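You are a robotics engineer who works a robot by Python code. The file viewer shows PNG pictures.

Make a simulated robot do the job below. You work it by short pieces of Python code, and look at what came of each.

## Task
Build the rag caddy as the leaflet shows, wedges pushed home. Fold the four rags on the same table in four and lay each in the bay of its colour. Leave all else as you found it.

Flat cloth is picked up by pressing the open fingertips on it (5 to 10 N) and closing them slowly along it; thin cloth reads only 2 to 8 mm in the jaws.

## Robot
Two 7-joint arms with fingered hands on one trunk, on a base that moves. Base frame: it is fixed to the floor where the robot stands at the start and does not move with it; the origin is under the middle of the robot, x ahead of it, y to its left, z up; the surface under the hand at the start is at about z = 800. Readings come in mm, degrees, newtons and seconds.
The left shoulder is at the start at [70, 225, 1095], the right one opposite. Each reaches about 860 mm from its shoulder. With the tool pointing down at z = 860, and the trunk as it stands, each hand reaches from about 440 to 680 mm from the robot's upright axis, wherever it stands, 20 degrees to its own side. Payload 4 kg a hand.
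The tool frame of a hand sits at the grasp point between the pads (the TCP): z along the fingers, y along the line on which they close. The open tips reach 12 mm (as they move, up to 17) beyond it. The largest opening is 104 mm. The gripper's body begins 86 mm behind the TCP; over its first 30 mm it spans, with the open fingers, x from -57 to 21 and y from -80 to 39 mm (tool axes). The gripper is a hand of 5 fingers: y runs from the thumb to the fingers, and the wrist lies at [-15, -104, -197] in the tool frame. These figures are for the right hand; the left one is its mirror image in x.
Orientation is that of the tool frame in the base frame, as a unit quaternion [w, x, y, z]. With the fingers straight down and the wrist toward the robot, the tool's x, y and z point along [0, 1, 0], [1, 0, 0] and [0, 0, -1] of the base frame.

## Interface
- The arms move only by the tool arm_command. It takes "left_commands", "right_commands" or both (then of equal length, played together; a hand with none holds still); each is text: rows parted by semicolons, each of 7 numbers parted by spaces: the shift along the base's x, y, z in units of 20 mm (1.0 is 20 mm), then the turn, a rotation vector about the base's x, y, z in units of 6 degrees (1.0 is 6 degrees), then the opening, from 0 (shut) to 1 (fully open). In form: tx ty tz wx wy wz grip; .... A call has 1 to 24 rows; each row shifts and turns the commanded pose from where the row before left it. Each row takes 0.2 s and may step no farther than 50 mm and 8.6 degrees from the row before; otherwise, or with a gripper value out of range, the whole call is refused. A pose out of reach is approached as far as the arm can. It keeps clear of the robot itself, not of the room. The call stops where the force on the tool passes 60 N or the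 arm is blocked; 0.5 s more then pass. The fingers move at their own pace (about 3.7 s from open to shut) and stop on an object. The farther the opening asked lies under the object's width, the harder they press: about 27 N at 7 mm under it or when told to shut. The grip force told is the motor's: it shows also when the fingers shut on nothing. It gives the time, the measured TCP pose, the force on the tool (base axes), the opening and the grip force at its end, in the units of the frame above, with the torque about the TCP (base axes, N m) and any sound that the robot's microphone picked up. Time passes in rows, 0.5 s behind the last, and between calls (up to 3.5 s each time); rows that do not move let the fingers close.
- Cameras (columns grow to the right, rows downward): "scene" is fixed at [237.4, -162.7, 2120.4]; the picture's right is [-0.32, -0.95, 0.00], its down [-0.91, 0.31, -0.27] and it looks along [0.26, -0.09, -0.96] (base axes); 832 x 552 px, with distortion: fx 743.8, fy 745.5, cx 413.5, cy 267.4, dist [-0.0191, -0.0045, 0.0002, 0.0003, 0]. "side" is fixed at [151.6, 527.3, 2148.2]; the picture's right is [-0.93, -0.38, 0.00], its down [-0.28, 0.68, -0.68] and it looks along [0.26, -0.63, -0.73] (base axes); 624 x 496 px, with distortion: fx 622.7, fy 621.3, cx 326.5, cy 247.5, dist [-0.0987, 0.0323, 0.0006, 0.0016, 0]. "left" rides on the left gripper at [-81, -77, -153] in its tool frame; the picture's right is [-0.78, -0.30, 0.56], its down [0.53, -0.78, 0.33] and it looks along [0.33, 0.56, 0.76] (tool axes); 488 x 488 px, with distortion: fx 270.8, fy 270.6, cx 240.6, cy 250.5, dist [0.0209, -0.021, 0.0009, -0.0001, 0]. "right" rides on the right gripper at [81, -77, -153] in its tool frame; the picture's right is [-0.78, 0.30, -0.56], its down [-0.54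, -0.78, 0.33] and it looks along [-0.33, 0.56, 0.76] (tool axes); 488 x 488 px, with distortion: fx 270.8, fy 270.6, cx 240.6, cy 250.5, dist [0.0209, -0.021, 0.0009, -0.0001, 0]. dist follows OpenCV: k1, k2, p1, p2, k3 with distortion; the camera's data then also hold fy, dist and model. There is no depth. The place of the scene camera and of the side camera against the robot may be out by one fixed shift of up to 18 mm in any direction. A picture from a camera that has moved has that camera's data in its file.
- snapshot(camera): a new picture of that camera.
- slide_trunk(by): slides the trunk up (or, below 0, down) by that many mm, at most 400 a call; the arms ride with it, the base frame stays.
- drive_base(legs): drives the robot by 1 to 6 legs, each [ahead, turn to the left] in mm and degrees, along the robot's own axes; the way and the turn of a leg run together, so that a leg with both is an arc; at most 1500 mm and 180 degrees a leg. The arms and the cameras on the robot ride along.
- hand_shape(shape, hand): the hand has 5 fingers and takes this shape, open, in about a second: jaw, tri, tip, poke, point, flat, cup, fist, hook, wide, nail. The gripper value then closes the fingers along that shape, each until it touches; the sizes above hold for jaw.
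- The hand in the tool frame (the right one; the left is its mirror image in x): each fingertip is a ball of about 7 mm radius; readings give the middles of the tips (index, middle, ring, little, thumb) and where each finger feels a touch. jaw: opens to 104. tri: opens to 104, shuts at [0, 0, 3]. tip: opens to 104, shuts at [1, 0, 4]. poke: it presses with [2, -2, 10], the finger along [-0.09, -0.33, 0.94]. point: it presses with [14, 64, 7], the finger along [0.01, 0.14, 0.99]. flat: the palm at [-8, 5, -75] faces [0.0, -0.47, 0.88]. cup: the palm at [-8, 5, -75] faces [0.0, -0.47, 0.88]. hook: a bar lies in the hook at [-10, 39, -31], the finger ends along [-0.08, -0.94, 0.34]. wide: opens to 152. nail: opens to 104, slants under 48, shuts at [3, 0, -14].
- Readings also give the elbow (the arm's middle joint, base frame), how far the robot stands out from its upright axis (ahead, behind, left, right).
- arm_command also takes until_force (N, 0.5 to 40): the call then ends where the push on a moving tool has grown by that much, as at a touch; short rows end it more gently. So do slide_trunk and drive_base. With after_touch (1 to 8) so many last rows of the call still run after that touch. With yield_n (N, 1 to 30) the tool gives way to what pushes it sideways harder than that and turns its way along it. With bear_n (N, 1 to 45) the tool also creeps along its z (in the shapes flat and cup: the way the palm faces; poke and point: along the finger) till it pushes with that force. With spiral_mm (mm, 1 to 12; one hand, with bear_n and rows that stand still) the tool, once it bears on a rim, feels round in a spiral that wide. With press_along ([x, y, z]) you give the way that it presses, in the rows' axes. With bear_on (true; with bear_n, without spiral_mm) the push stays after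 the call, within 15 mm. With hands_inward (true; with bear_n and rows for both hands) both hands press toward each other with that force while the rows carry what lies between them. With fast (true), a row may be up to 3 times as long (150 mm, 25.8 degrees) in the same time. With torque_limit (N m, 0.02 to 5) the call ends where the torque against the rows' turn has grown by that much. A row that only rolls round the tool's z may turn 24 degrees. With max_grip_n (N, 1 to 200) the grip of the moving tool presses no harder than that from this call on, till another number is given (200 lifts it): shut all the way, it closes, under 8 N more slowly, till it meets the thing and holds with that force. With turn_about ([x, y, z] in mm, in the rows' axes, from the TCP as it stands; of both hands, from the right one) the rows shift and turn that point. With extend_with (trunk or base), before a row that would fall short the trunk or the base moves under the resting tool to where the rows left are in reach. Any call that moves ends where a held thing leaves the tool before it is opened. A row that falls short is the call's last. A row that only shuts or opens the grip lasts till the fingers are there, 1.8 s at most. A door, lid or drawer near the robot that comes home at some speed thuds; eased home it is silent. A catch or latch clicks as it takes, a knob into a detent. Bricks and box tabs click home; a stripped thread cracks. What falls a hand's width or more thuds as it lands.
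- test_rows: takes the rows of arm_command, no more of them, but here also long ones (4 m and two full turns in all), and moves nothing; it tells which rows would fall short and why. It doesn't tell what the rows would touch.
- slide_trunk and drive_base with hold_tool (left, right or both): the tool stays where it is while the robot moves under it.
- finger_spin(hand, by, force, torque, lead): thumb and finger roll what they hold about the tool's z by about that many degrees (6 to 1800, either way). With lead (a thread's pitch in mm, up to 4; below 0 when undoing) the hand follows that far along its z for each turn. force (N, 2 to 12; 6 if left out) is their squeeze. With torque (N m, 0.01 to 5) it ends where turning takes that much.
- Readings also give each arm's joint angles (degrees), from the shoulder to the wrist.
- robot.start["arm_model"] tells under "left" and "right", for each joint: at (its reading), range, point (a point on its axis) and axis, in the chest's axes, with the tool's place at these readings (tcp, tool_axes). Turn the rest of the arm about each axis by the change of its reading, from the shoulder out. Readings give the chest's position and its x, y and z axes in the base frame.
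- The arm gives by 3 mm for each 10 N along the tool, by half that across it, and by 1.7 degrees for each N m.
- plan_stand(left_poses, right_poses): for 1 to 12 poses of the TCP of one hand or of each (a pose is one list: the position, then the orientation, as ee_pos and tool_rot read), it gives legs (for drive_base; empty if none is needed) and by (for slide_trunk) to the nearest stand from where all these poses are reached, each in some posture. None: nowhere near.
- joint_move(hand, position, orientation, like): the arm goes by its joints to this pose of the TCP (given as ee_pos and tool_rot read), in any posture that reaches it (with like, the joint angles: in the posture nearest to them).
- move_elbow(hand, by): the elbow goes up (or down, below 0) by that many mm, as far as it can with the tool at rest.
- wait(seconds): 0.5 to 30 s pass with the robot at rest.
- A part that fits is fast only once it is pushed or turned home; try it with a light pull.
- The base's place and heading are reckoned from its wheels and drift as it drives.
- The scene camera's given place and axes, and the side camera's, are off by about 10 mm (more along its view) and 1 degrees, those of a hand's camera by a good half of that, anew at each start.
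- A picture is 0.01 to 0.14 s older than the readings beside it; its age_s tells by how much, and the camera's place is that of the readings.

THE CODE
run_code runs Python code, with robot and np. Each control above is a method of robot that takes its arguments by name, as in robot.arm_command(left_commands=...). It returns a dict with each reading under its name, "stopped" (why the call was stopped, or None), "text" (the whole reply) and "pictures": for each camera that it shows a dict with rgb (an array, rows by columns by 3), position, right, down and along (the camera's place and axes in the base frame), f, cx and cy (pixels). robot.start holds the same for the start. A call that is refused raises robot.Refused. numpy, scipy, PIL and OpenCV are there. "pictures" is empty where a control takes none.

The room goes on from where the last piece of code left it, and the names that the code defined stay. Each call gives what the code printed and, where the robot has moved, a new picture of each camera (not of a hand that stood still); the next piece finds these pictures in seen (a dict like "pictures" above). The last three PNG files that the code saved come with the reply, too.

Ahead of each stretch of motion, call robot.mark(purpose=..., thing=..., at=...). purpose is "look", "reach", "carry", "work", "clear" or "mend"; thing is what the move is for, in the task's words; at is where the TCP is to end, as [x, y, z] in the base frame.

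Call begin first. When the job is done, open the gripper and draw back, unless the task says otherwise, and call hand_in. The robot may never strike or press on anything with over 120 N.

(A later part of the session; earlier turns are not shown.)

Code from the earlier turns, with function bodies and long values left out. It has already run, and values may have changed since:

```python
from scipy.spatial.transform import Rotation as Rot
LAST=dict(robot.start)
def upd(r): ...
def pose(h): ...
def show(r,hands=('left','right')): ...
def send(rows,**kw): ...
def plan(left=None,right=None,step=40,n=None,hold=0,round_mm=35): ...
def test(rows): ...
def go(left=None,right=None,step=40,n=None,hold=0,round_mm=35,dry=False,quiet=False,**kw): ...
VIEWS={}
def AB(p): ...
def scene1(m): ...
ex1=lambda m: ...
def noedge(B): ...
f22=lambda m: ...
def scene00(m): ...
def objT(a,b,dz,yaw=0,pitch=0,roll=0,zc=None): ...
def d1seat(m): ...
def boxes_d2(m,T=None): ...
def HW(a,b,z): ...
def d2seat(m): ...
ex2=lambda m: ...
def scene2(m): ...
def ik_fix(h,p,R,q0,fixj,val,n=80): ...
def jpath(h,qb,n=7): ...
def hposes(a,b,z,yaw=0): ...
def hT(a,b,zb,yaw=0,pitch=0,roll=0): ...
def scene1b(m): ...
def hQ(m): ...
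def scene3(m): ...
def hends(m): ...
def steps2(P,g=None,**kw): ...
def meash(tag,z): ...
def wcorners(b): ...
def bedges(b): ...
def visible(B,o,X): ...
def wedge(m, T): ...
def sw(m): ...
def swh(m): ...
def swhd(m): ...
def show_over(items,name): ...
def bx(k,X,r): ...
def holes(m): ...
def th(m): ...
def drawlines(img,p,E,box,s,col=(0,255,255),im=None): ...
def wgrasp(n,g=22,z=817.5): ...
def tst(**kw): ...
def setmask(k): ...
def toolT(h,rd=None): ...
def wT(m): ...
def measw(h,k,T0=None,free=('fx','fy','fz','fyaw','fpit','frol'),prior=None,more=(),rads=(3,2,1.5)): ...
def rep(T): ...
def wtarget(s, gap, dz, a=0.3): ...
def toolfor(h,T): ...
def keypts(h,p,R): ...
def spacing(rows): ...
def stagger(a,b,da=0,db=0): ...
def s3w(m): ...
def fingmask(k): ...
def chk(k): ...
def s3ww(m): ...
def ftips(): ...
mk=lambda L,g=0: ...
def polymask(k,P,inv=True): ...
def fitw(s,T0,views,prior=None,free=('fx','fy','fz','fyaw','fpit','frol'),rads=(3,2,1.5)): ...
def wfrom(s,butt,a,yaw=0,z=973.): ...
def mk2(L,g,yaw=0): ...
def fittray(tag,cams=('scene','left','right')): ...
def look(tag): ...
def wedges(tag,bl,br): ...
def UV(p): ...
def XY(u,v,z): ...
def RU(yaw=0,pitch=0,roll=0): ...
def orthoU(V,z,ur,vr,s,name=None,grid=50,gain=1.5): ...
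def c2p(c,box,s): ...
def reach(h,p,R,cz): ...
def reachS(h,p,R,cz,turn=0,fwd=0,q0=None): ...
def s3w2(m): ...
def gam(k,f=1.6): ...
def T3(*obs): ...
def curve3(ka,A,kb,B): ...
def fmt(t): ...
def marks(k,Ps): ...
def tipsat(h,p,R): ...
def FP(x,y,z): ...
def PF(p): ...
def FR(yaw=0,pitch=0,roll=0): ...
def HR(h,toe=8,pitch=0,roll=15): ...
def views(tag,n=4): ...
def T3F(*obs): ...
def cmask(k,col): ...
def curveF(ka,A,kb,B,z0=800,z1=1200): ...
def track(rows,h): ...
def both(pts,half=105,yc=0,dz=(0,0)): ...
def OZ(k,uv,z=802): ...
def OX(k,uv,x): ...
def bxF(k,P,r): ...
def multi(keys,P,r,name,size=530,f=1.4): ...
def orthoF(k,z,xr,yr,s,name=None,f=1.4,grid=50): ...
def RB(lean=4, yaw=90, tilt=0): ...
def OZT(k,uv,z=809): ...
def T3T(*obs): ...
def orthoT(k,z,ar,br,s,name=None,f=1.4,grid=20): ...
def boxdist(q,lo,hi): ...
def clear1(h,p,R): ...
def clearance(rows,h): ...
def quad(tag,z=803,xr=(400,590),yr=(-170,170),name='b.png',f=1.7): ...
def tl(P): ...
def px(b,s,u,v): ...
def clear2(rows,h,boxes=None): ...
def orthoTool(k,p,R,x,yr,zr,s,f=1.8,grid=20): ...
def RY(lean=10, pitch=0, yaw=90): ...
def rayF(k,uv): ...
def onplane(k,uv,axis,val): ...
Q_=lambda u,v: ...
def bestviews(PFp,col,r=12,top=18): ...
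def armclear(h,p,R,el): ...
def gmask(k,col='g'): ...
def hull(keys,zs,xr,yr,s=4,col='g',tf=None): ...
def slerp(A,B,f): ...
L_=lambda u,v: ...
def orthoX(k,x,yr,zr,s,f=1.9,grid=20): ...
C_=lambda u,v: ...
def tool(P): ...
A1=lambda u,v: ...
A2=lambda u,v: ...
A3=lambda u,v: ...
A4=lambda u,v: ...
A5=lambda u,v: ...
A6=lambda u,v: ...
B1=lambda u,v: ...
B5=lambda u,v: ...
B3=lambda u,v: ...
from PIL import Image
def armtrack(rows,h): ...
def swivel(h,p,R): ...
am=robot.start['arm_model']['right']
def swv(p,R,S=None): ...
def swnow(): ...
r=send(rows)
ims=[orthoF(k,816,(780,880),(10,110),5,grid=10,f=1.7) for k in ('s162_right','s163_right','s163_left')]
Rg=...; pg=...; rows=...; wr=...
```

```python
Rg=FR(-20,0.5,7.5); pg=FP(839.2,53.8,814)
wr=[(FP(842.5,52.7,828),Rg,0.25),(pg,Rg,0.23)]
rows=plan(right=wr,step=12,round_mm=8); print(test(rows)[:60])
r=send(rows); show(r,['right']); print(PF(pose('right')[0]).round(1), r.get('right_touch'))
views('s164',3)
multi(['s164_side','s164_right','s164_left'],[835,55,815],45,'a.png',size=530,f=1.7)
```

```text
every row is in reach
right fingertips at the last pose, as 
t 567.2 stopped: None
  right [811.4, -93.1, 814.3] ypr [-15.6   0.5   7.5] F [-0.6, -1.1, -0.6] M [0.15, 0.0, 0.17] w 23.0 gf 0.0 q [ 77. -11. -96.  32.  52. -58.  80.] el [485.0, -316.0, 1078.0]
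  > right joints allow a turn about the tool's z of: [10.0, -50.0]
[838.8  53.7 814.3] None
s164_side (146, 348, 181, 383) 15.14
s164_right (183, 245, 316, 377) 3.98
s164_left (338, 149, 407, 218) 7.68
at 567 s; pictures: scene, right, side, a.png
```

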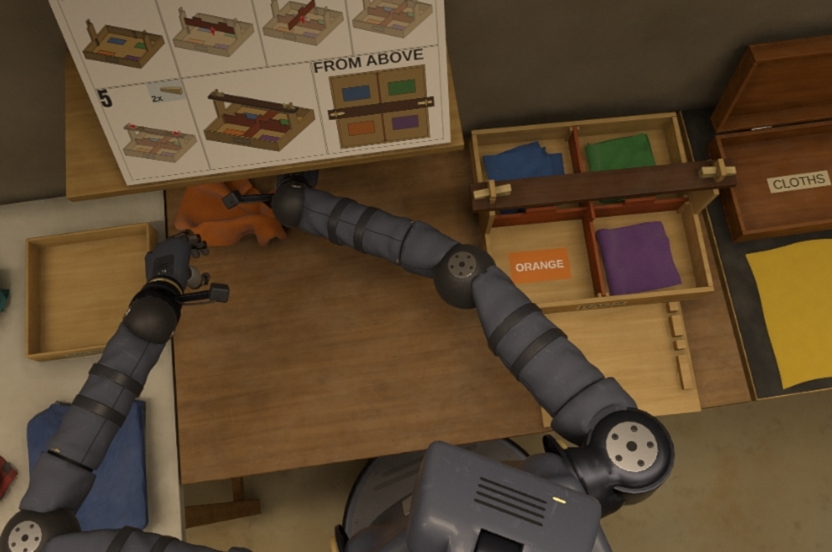

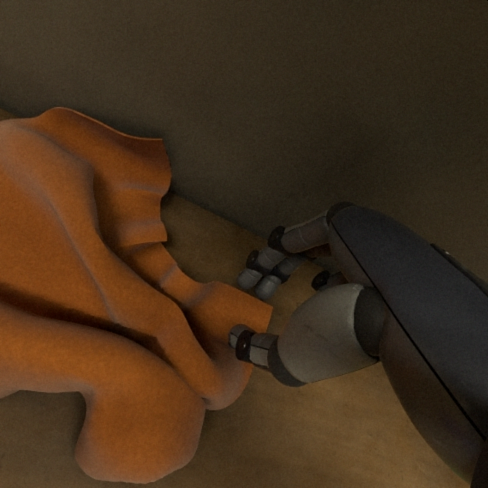

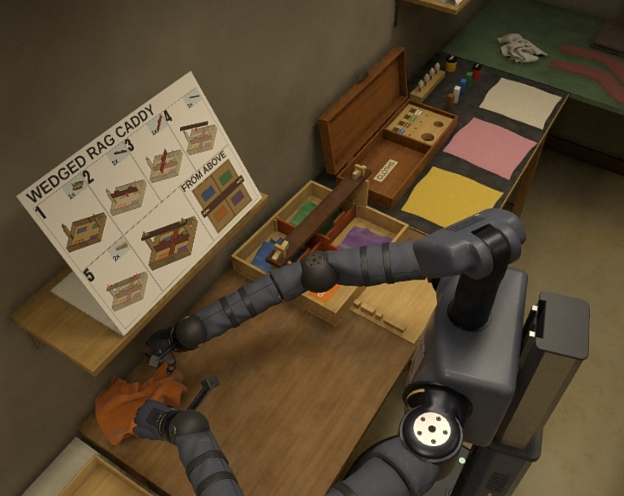

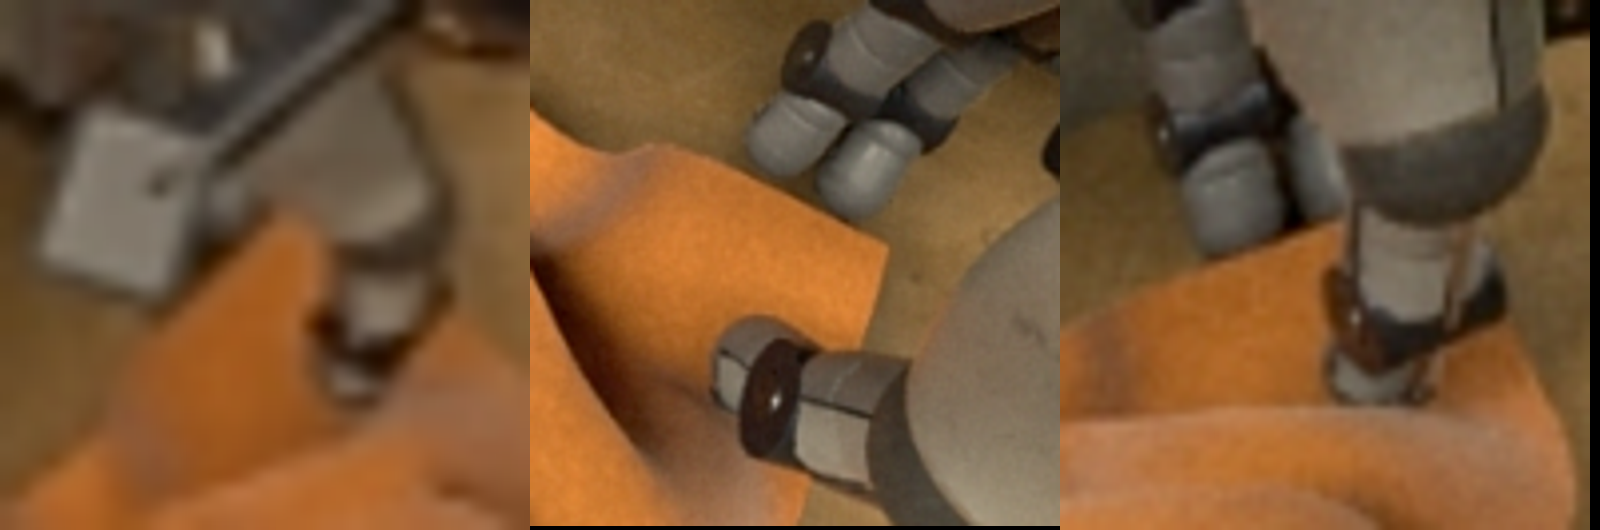

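```python
robot.mark(purpose="work",thing="orange rag, pinch its corner",at=pg.round().tolist())
rows={'right':[[0]*6+[0.23]]*3+[[0]*6+[0]]*2}
r=send(rows,bear_n=6); show(r,['right']); print(PF(pose('right')[0]).round(1), r.get('right_touch'), r['right_fingertips'])
views('s165',3)
multi(['s165_side','s165_right','s165_left'],[835,55,815],45,'a.png',size=530,f=1.7)
```

```text
t 570.3 stopped: None
  right [811.8, -91.0, 811.9] ypr [-15.6   0.4   7.6] F [-2.0, -1.9, 4.1] M [0.4, -0.41, 0.2] w 0.0 gf 26.7 q [ 77. -12. -96.  30.  52. -58.  79.] el [482.0, -311.0, 1076.0]
  > left_mean force: [0.13, -0.39, -2.61]
  > right_mean force: [-0.18, -2.61, 4.83]
  > right joints allow a turn about the tool's z of: [10.0, -50.0]
[839.3  55.7 811.9] None [[10.3, 4.3, 4.5], [-8.7, -0.3, 1.7], [-24.5, -7.3, -61.8], [-35.7, -8.2, -67.6], [2.2, -3.1, 3.5]]
s165_side (146, 348, 181, 383) 15.14
s165_right (185, 244, 320, 378) 3.93
s165_left (338, 149, 407, 218) 7.68
at 572 s; pictures: scene, right, side, a.png
```

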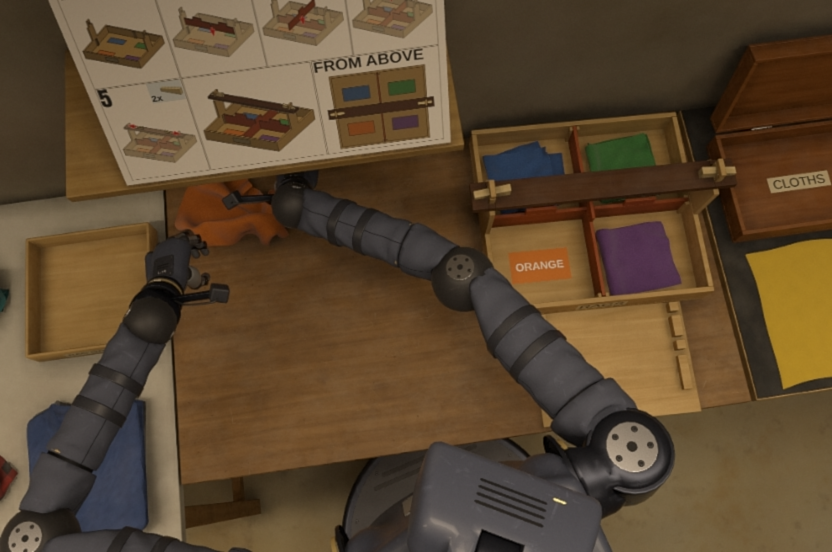

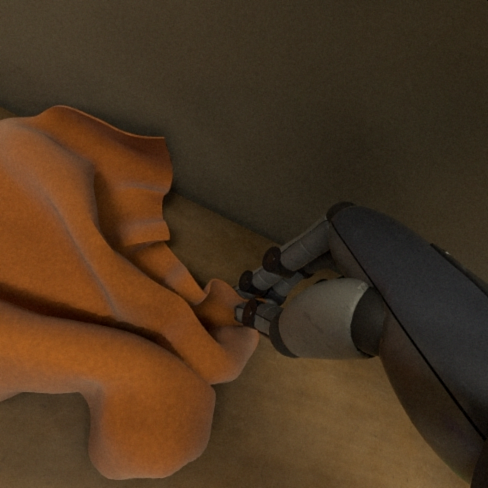

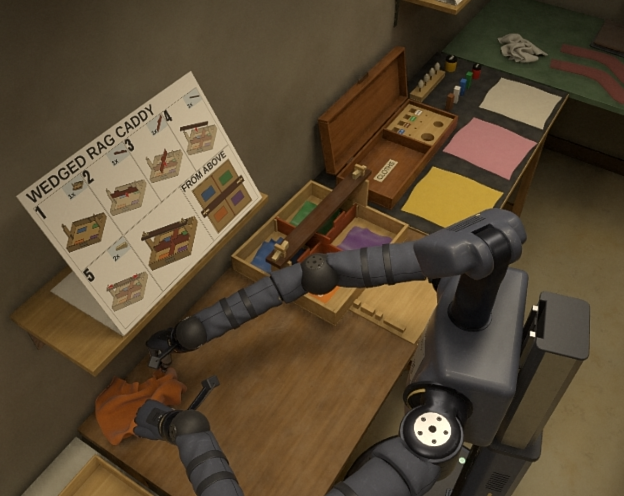

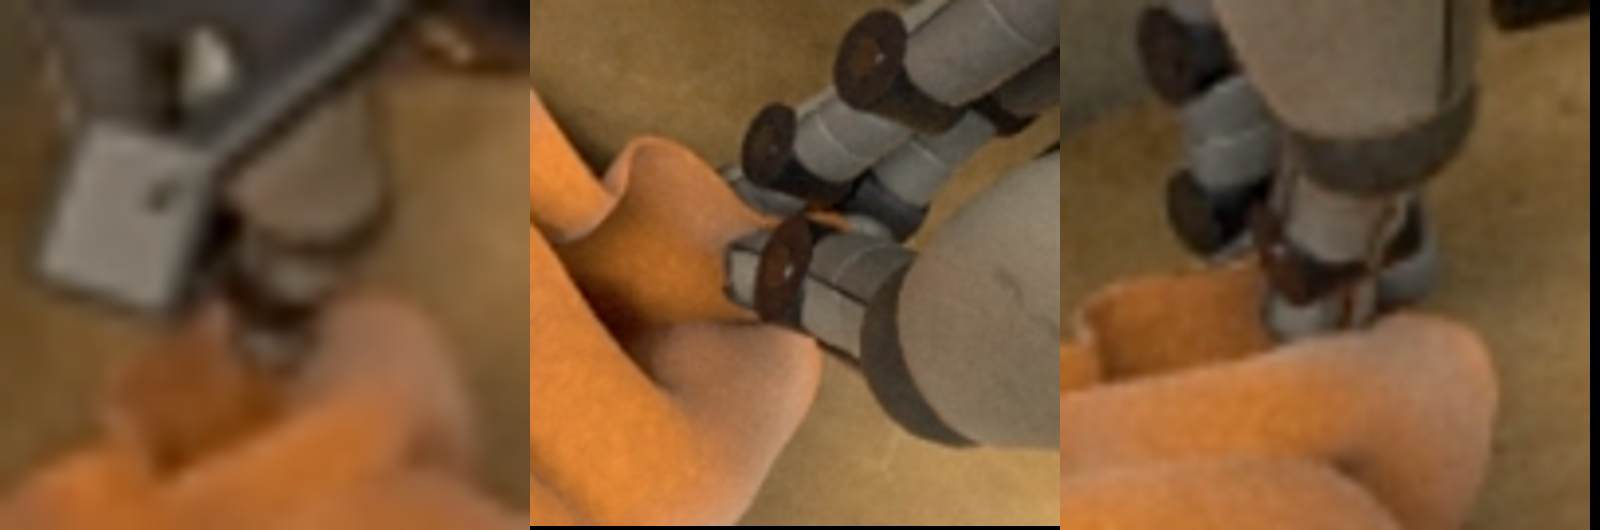

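```python
wr=[(FP(828,50,860),FR(-18,0,8),0),(FP(770,10,940),FR(-8,0,8),0),(FP(672,-45,1003),FR(2,0,8),0)]
rows=plan(right=wr,step=34); print(len(rows['right']),test(rows)[:60]); print(clear2(rows,'right'),spacing(rows))
p,R=pose('right')
for r_ in rows['right']:
    p=p+np.array(r_[:3])*20; R=Rot.from_rotvec(np.radians(np.array(r_[3:6])*6)).as_matrix()@R
    print(PF(p).round(),swv(p,R))
```

```text
10 every row is in reach
right fingertips at the last pose, as 
[(39, 11, 12), (46, 11, 12), (59, 11, 12), (65, 19, 11), (42, 19, 11), (28, 19, 11), (22, 19, 11), (25, 19, 11), (31, 19, 11), (37, 19, 11)] [138, 153, 154, 145, 145, 150, 162, 180, 199, 210]
[835.  54. 831.] (617, 86, [88, 83, 93, 101, 98, 117, 133])
[826.  48. 860.] (600, 113, [62, 56, 66, 94, 84, 107, 111])
[810.  37. 885.] (574, 142, [43, 35, 43, 76, 70, 86, 86])
[792.  25. 910.] (549, 165, [30, 22, 27, 58, 62, 62, 62])
[774.  13. 934.] (525, 183, [19, 12, 15, 39, 39, 39, 39])
[752.  -0. 952.] (498, 201, [17, 11, 12, 25, 25, 25, 25])
[727. -14. 968.] (470, 217, [19, 15, 15, 19, 19, 19, 19])
[703. -28. 983.] (443, 231, [22, 22, 21, 22, 22, 22, 22])
[683. -39. 996.] (422, 241, [28, 28, 28, 28, 28, 28, 28])
[ 672.  -45. 1003.] (410, 246, [34, 34, 34, 34, 34, 34, 34])
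at 572 s; pictures: scene, side
```

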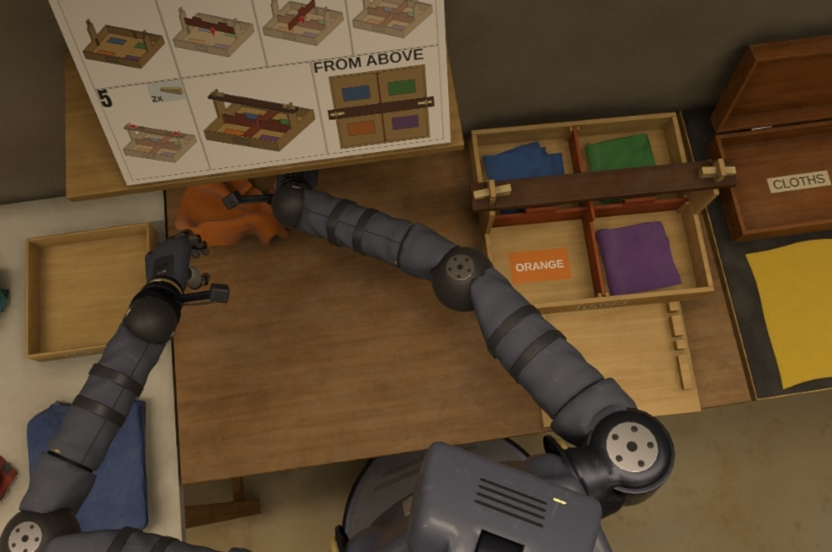

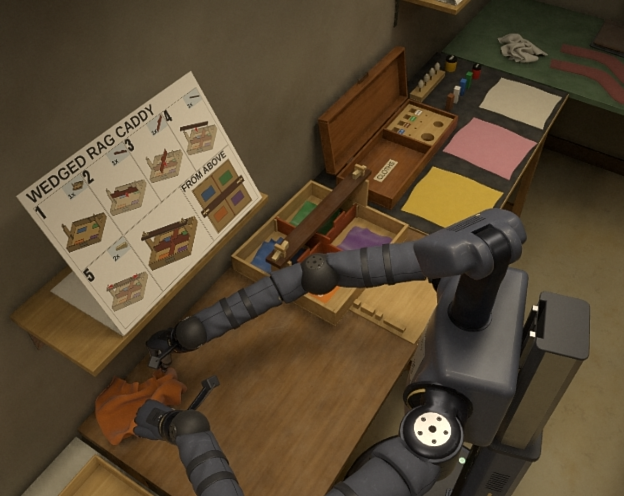

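```python
robot.mark(purpose="carry",thing="orange rag",at=FP(556,-55,1165).round().tolist())
wr=[(FP(828,50,858),FR(-18,0,8),0),(FP(760,5,928),FR(-8,0,8),0),(FP(672,-45,998),FR(2,0,8),0)]
r=go(right=wr,step=34)
views('s166',3)
Image.fromarray(np.hstack([gam('s166_right',1.6),gam('s166_left',1.6)])).resize((1600,800),Image.LANCZOS).save('c.png')
```

```text
t 573.5 stopped: stopped in row 6 (right hand): the force on the tool passed its limit at 83 N (the readings are from after the stop); the commanded pose is now the measured one
  right [750.4, -137.6, 909.7] ypr [-6.1 -0.6  7.9] F [-0.6, -2.1, -0.3] M [0.3, 0.09, 0.16] w 0.0 gf 27.2 q [ 88.  13. -95.  77.  52. -70.  86.] el [508.0, -448.0, 1133.0]
  > right joints allow a turn about the tool's z of: [70.0, -110.0]
  > stops so far: 1, the hardest at 83 N
  > stopped in row 6 (right hand): the force on the tool passed its limit at 83 N (the readings are from after the stop); the commanded pose is now the measured one
at 574 s; hardest force stop 83 N; pictures: scene, right, side, c.png
```

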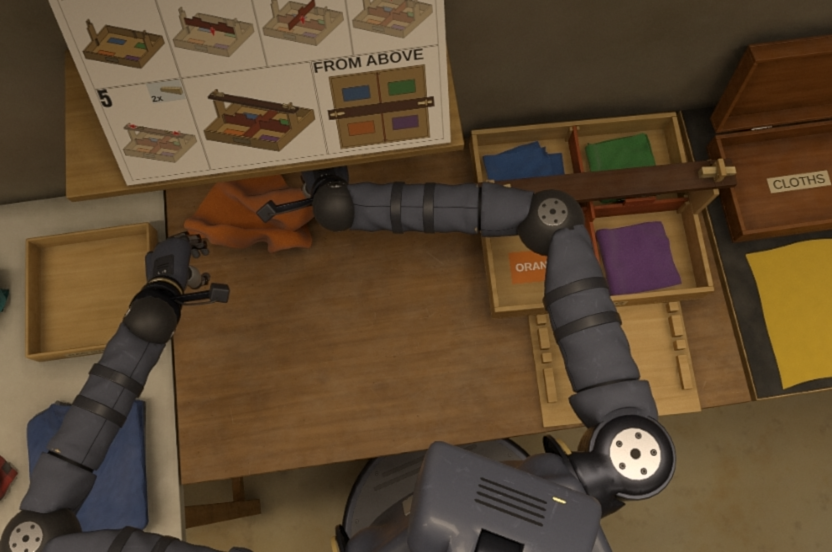

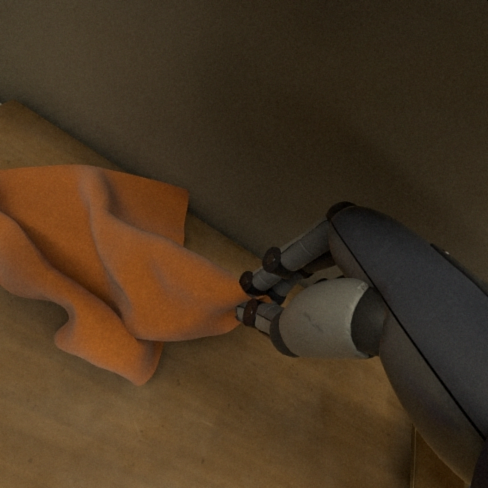

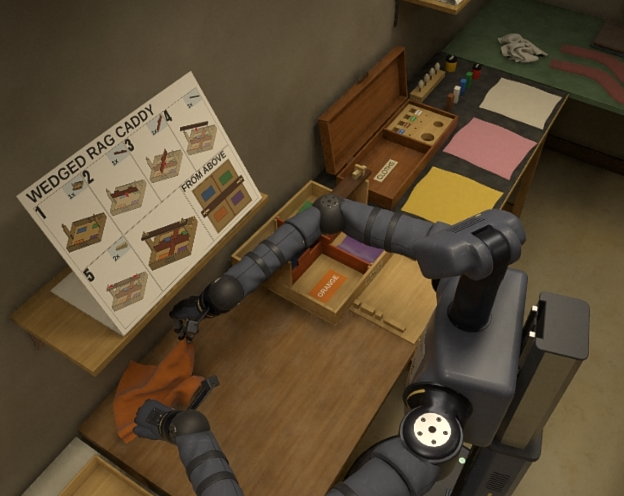

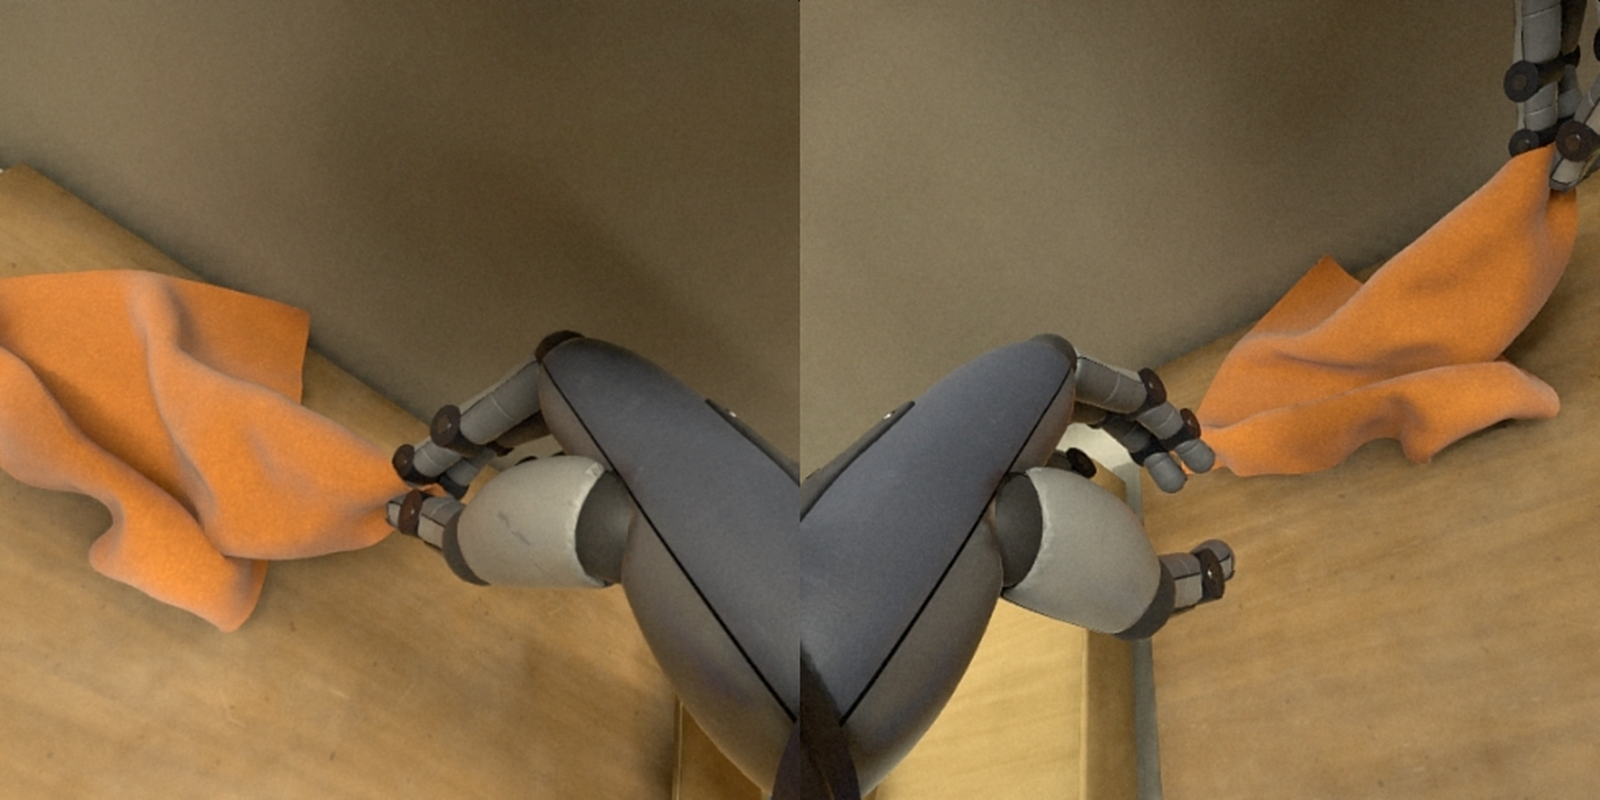

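```python
print(r['text'][:2500]); print(am['range'])
p,R=pose('right'); w=p+R@np.array([-15,-104,-197]); print('tcp',PF(p).round(),AB(p).round(),'wrist',PF(w).round(),AB(w).round(),'elbow',AB(np.array(LAST['right_elbow'])).round())
a=VIEWS['s165_scene']['rgb'].astype(float); b=VIEWS['s166_scene']['rgb'].astype(float)
Image.fromarray(np.clip(np.abs(a-b)*6,0,255).astype(np.uint8)).resize((1664,1104)).save('a.png')
Image.fromarray(gam('s166_side',1.5)[190:420,100:380]).resize((1400,1150),Image.LANCZOS).save('b.png')
Image.fromarray(gam('s166_scene',1.5)[100:300,220:620]).resize((1600,800),Image.LANCZOS).save('c.png')
```

```text
time: 573.5
left_ee_pos: [685.2, 78.4, 914.7]
left_tool_rot: [0.109, 0.73, 0.675, -0.018]
left_force: [-3.4, -2.7, -1.7]
left_moment: [0.21, -0.36, 0.27]
left_width: 27.4
left_finger_force: 0.0
left_shape: tri
left_fingertips: [[-9.2, 20.9, 4.1], [8.3, 21.0, 4.3], [25.1, -6.9, -55.4], [35.3, -7.6, -62.2], [0.4, -20.1, 2.7]]
left_joint angles: [88.5, 59.1, -98.1, 102.7, 60.3, -41.2, 52.6]
left_elbow: [311.0, 316.0, 1140.0]
right_ee_pos: [750.4, -137.6, 909.7]
right_tool_rot: [-0.042, 0.742, 0.667, 0.055]
right_force: [-0.6, -2.1, -0.3]
right_moment: [0.3, 0.09, 0.16]
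right_width: 0.0
right_finger_force: 27.2
right_shape: tri
right_fingertips: [[10.3, 4.3, 4.5], [-8.9, -0.8, 1.3], [-24.1, -3.5, -64.9], [-36.9, -5.4, -70.1], [2.1, -2.3, 1.3]]
right_joint angles: [87.7, 12.6, -94.9, 76.7, 52.4, -69.8, 85.8]
right_elbow: [508.0, -448.0, 1133.0]
right joints allow a turn about the tool's z of: [70.0, -110.0]
trunk travel left (down, up): [-643.0, 297.0]
robot x, y, heading: [92.1, -199.9, 4.2]
stands out: [700.0, 270.0, 570.0, 340.0]
chest position: [92.5, -200.1, 1147.9]
chest axes: [[0.9972, 0.0742, 0.0], [-0.0742, 0.9972, 0.0], [0.0001, 0.0, 1.0]]
stops so far: 1, the hardest at 83 N
stopped in row 6 (right hand): the force on the tool passed its limit at 83 N (the readings are from after the stop); the commanded pose is now the measured one
[[-66.0, 170.0], [-23.0, 147.0], [-147.0, 147.0], [2.0, 144.0], [-164.0, 164.0], [-115.0, 115.0], [-172.0, 172.0]]
tcp [775.  14. 910.] [ 58. 492. 910.] wrist [ 663.   -8. 1102.] [ -43.  439. 1102.] elbow [-112.  137. 1133.]
at 574 s; pictures: a.png, b.png, c.png
```

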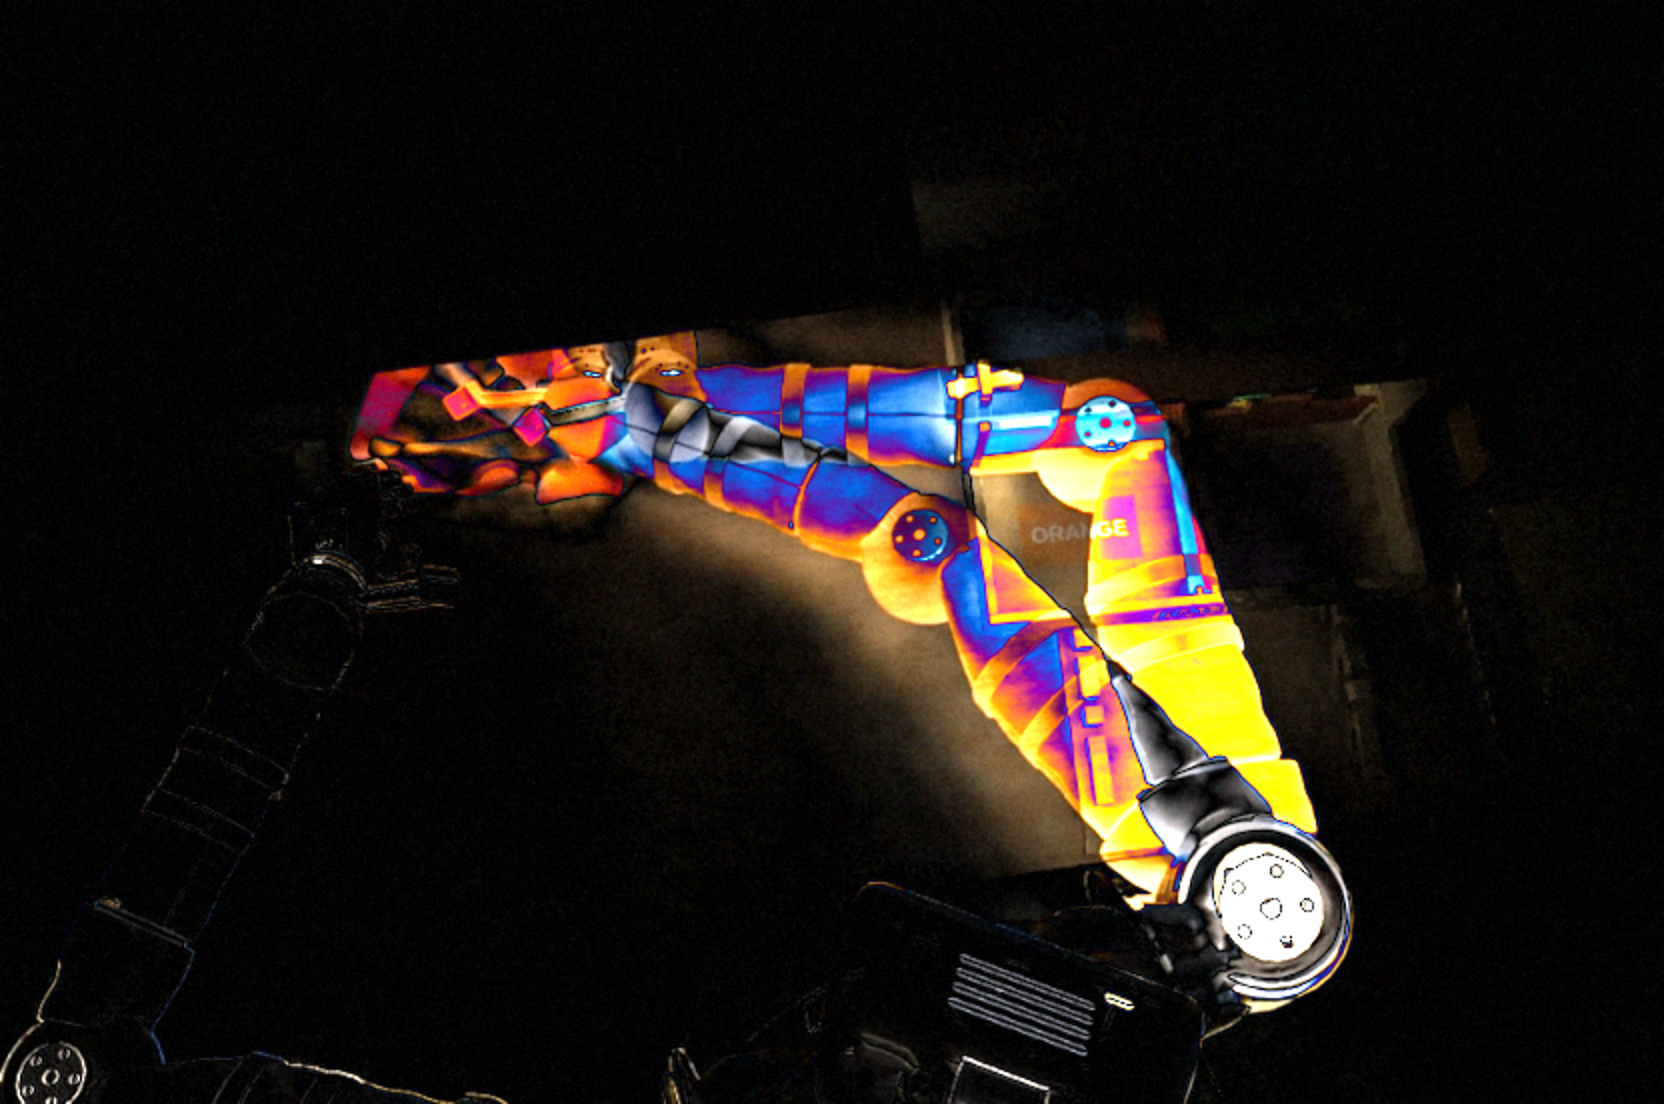

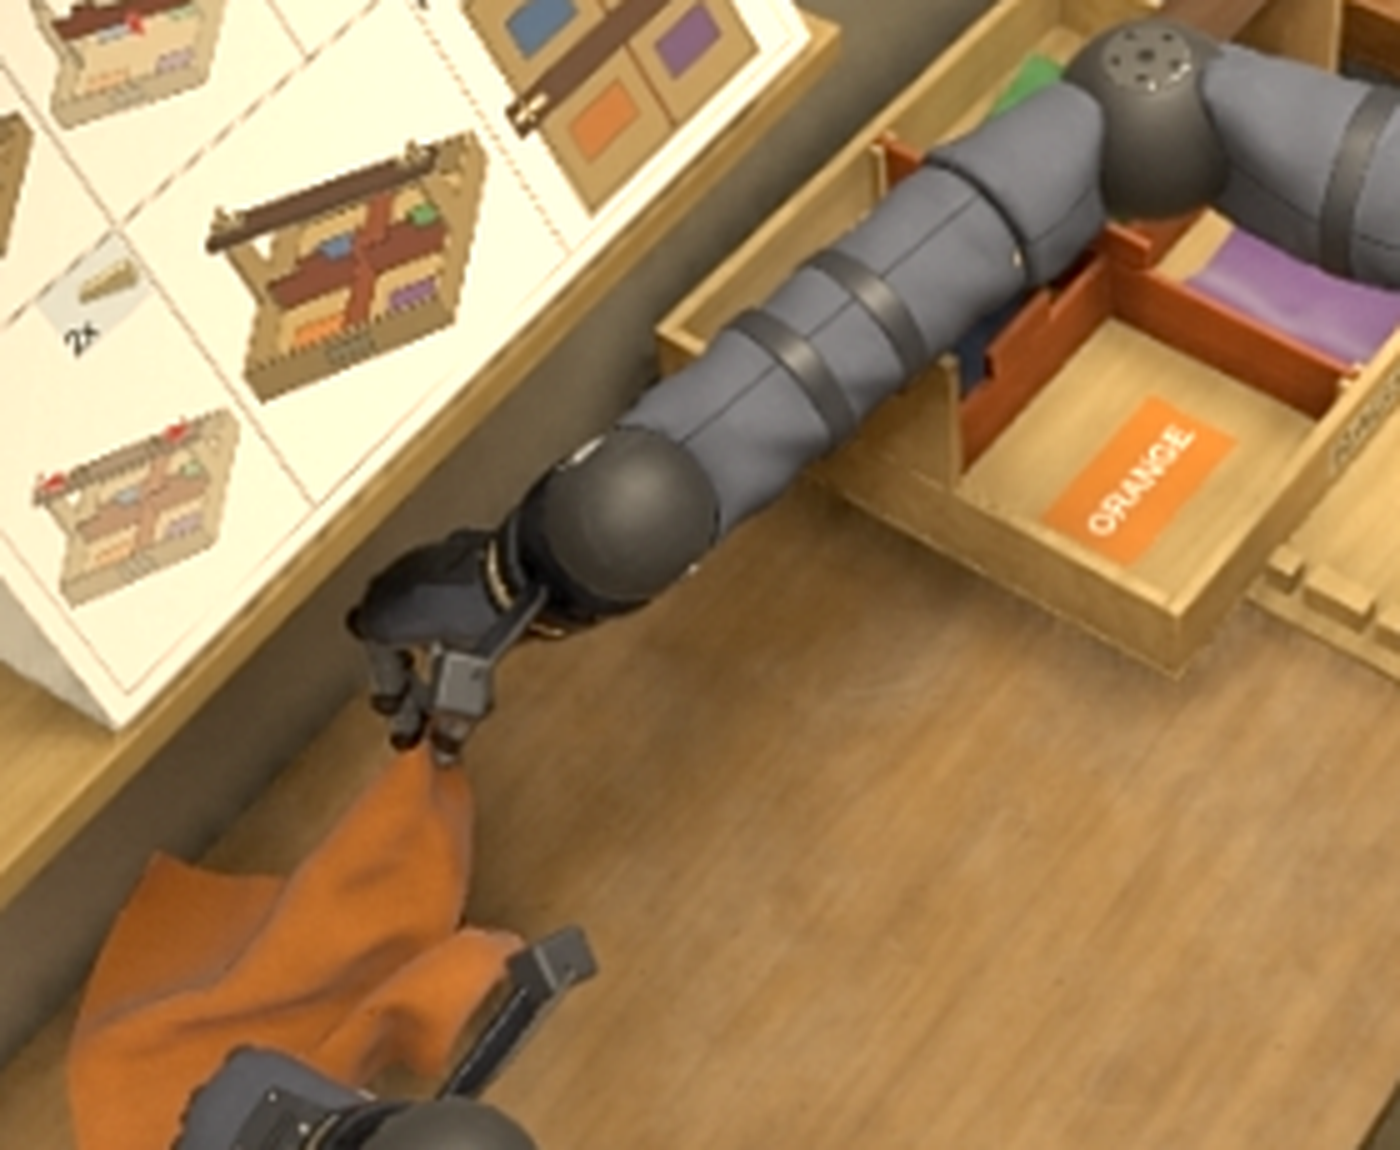

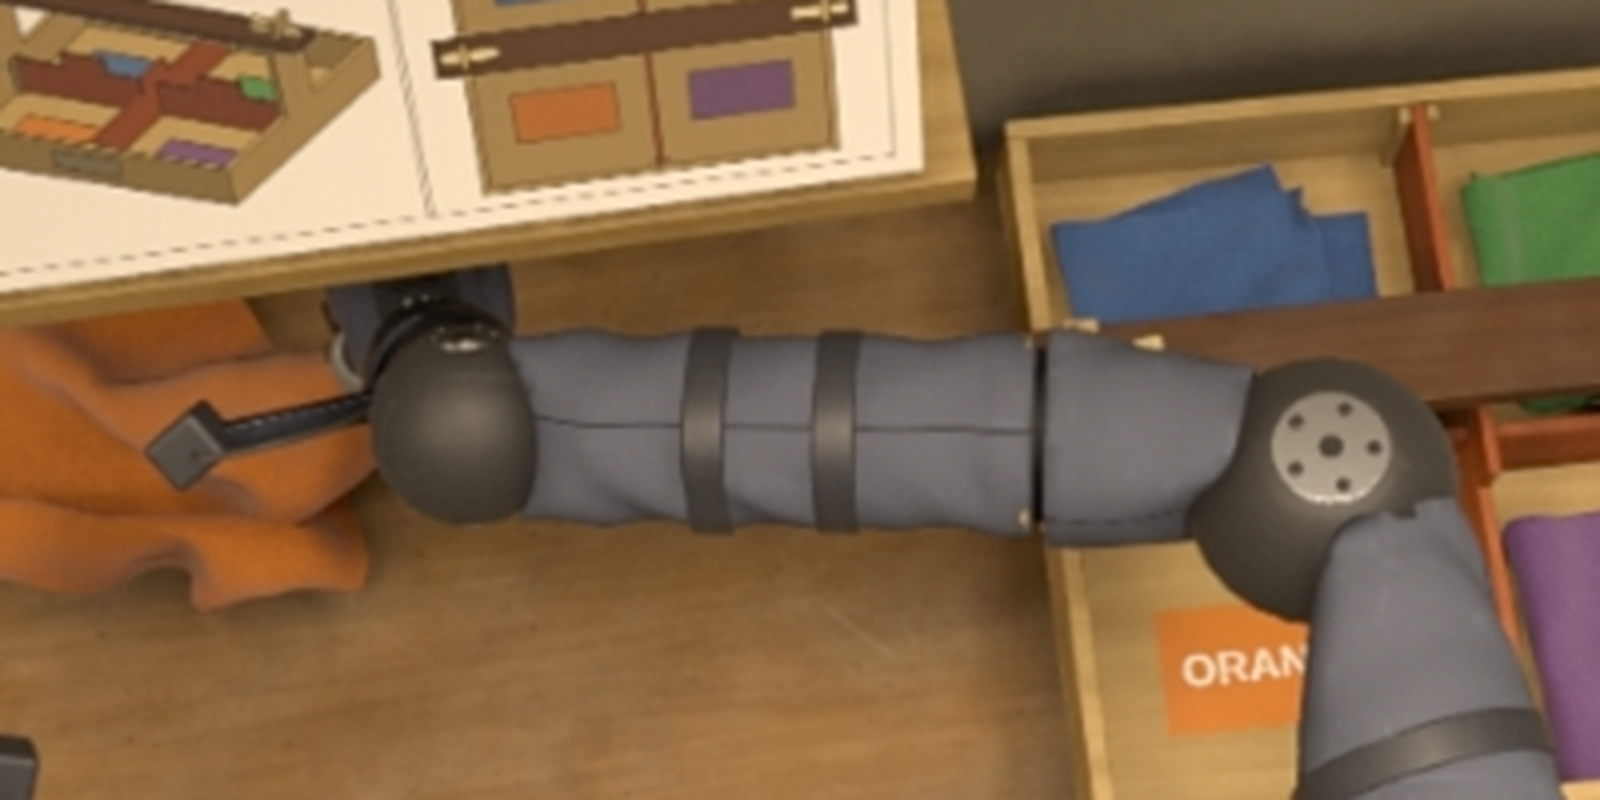

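```python
robot.mark(purpose="carry",thing="orange rag",at=FP(660,14,910).round().tolist())
r=upd(robot.drive_base(legs=[[-115,0]],until_force=15)); print(r['stopped'],r['robot x, y, heading'],r['time']); show(r)
print(PF(pose('right')[0]).round(),PF(pose('left')[0]).round())
views('s167',3)
Image.fromarray(np.hstack([gam('s167_right',1.6),gam('s167_left',1.6)])).resize((1600,800),Image.LANCZOS).save('c.png')
```

```text
None [-22.6, -208.6, 4.1] 576.5
t 576.5 stopped: None
  left [570.9, 68.9, 914.8] ypr [ -3.9  -7.7 -10.2] F [-0.8, 1.0, -2.5] M [-0.3, -0.22, -0.19] w 27.4 gf 0.2 q [ 88.  59. -98. 103.  60. -41.  53.] el [197.0, 307.0, 1140.0]
  right [635.9, -146.9, 909.8] ypr [-6.1 -0.7  7.8] F [-1.5, 0.6, -1.4] M [-0.06, -0.2, -0.11] w 0.0 gf 12.6 q [ 88.  13. -95.  77.  52. -70.  86.] el [393.0, -456.0, 1133.0]
  > stops so far: 1, the hardest at 83 N
[660.  13. 910.] [611. 233. 915.]
at 577 s; pictures: scene, right, left, side, c.png
```

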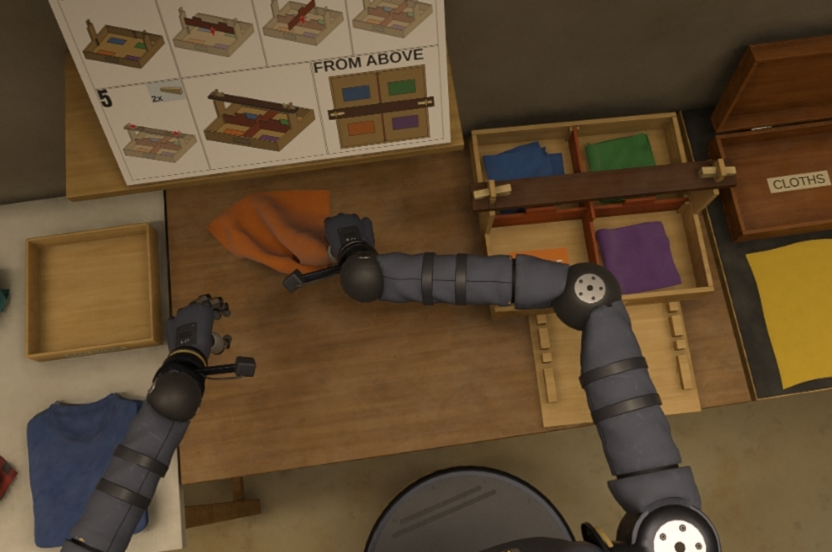

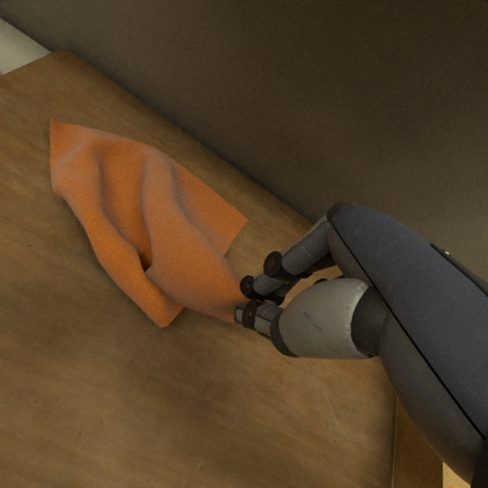

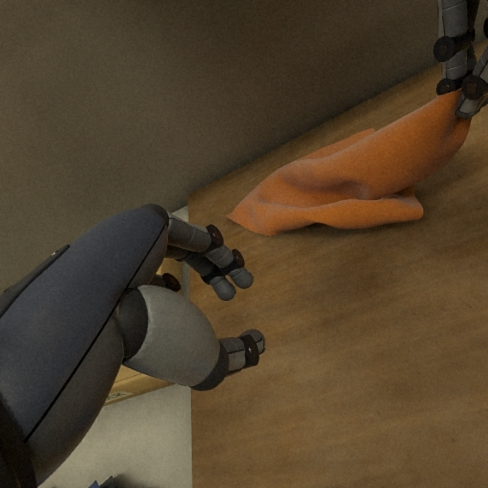

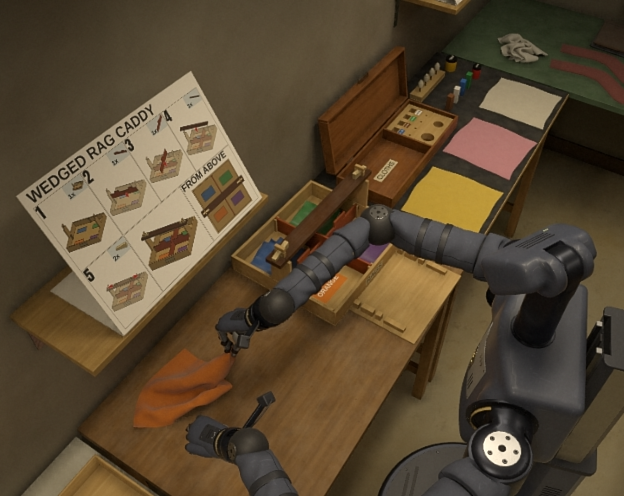

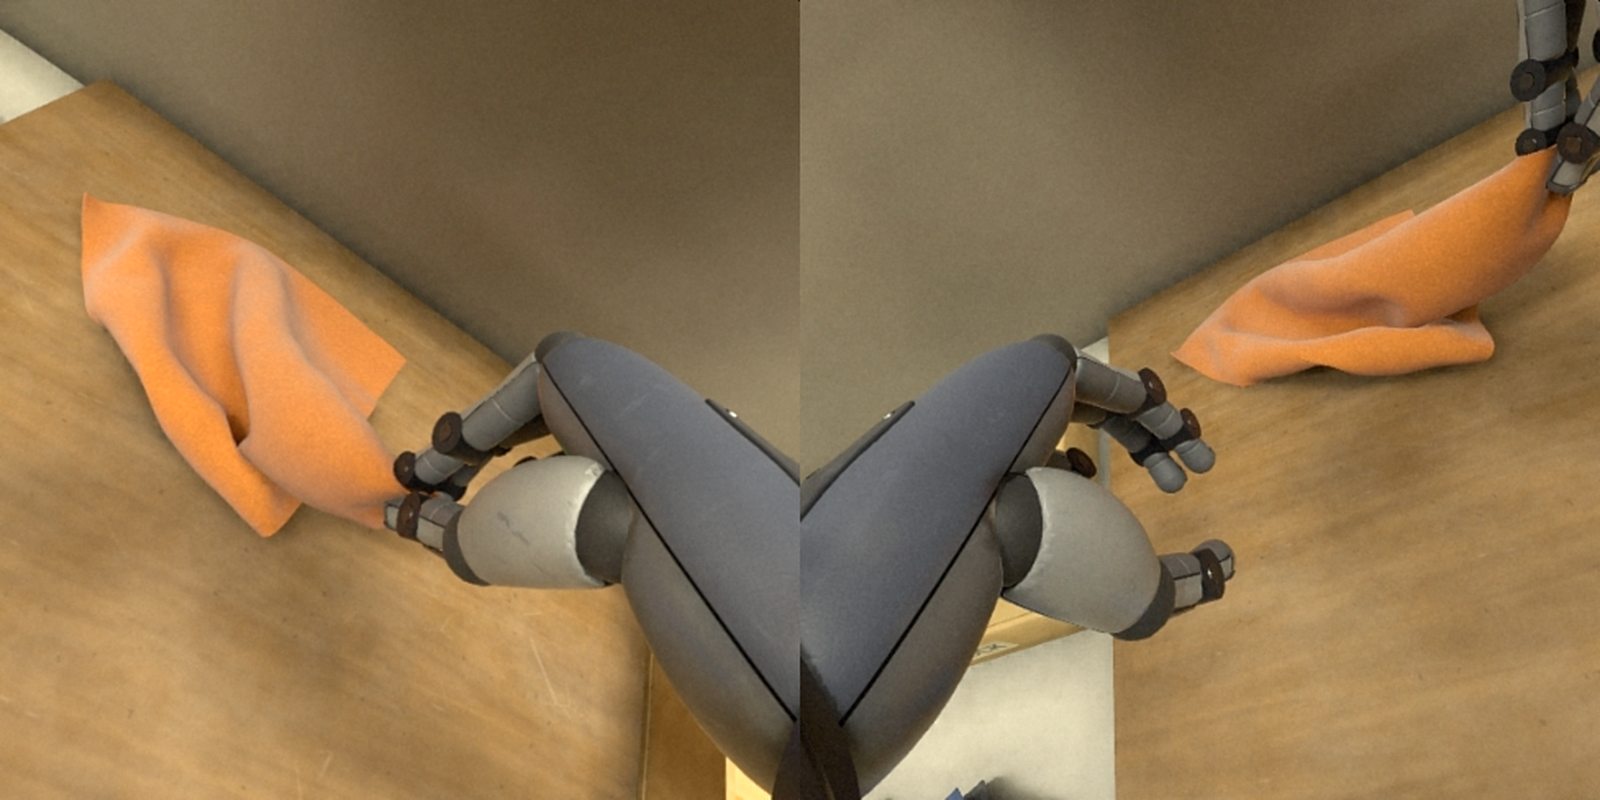

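```python
wr=[(FP(610,-12,990),FR(-4,0,8),0),(FP(556,-55,1168),FR(4,0,8),0)]
rows=plan(right=wr,step=26); print(len(rows['right']),test(rows)[:60]); print(clear2(rows,'right'),spacing(rows))
robot.mark(purpose="carry",thing="orange rag",at=FP(556,-55,1168).round().tolist())
r=send(rows); show(r,['right']); print(r['right_fingertips'])
views('s168',3)
Image.fromarray(np.hstack([gam('s168_right',1.6),gam('s168_left',1.6)])).resize((1600,800),Image.LANCZOS).save('c.png')
```

```text
13 every row is in reach
right fingertips at the last pose, as 
[(118, 19, 11), (113, 19, 11), (111, 19, 11), (112, 19, 11), (114, 13, 11), (99, 13, 11), (88, 13, 11), (72, 12, 11), (54, 14, 11), (41, 14, 11), (38, 14, 11), (41, 14, 11), (43, 14, 11)] [139, 142, 151, 163, 178, 196, 215, 235, 244, 251, 260, 268, 273]
t 579.8 stopped: None
  right [537.8, -222.2, 1168.3] ypr [8.1 0.1 8. ] F [-1.3, 0.1, -2.1] M [0.25, -0.25, -0.19] w 0.0 gf 12.3 q [110.  30. -78.  96.  80. -87.  66.] el [351.0, -555.0, 1252.0]
  > right joints allow a turn about the tool's z of: [110.0, -130.0]
  > stops so far: 1, the hardest at 83 N
[[12.1, 4.5, 4.5], [-10.3, -1.3, 1.5], [-25.0, -3.5, -65.8], [-37.1, -5.0, -71.0], [2.6, -3.7, 3.8]]
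at 585 s; pictures: scene, right, side, c.png
```

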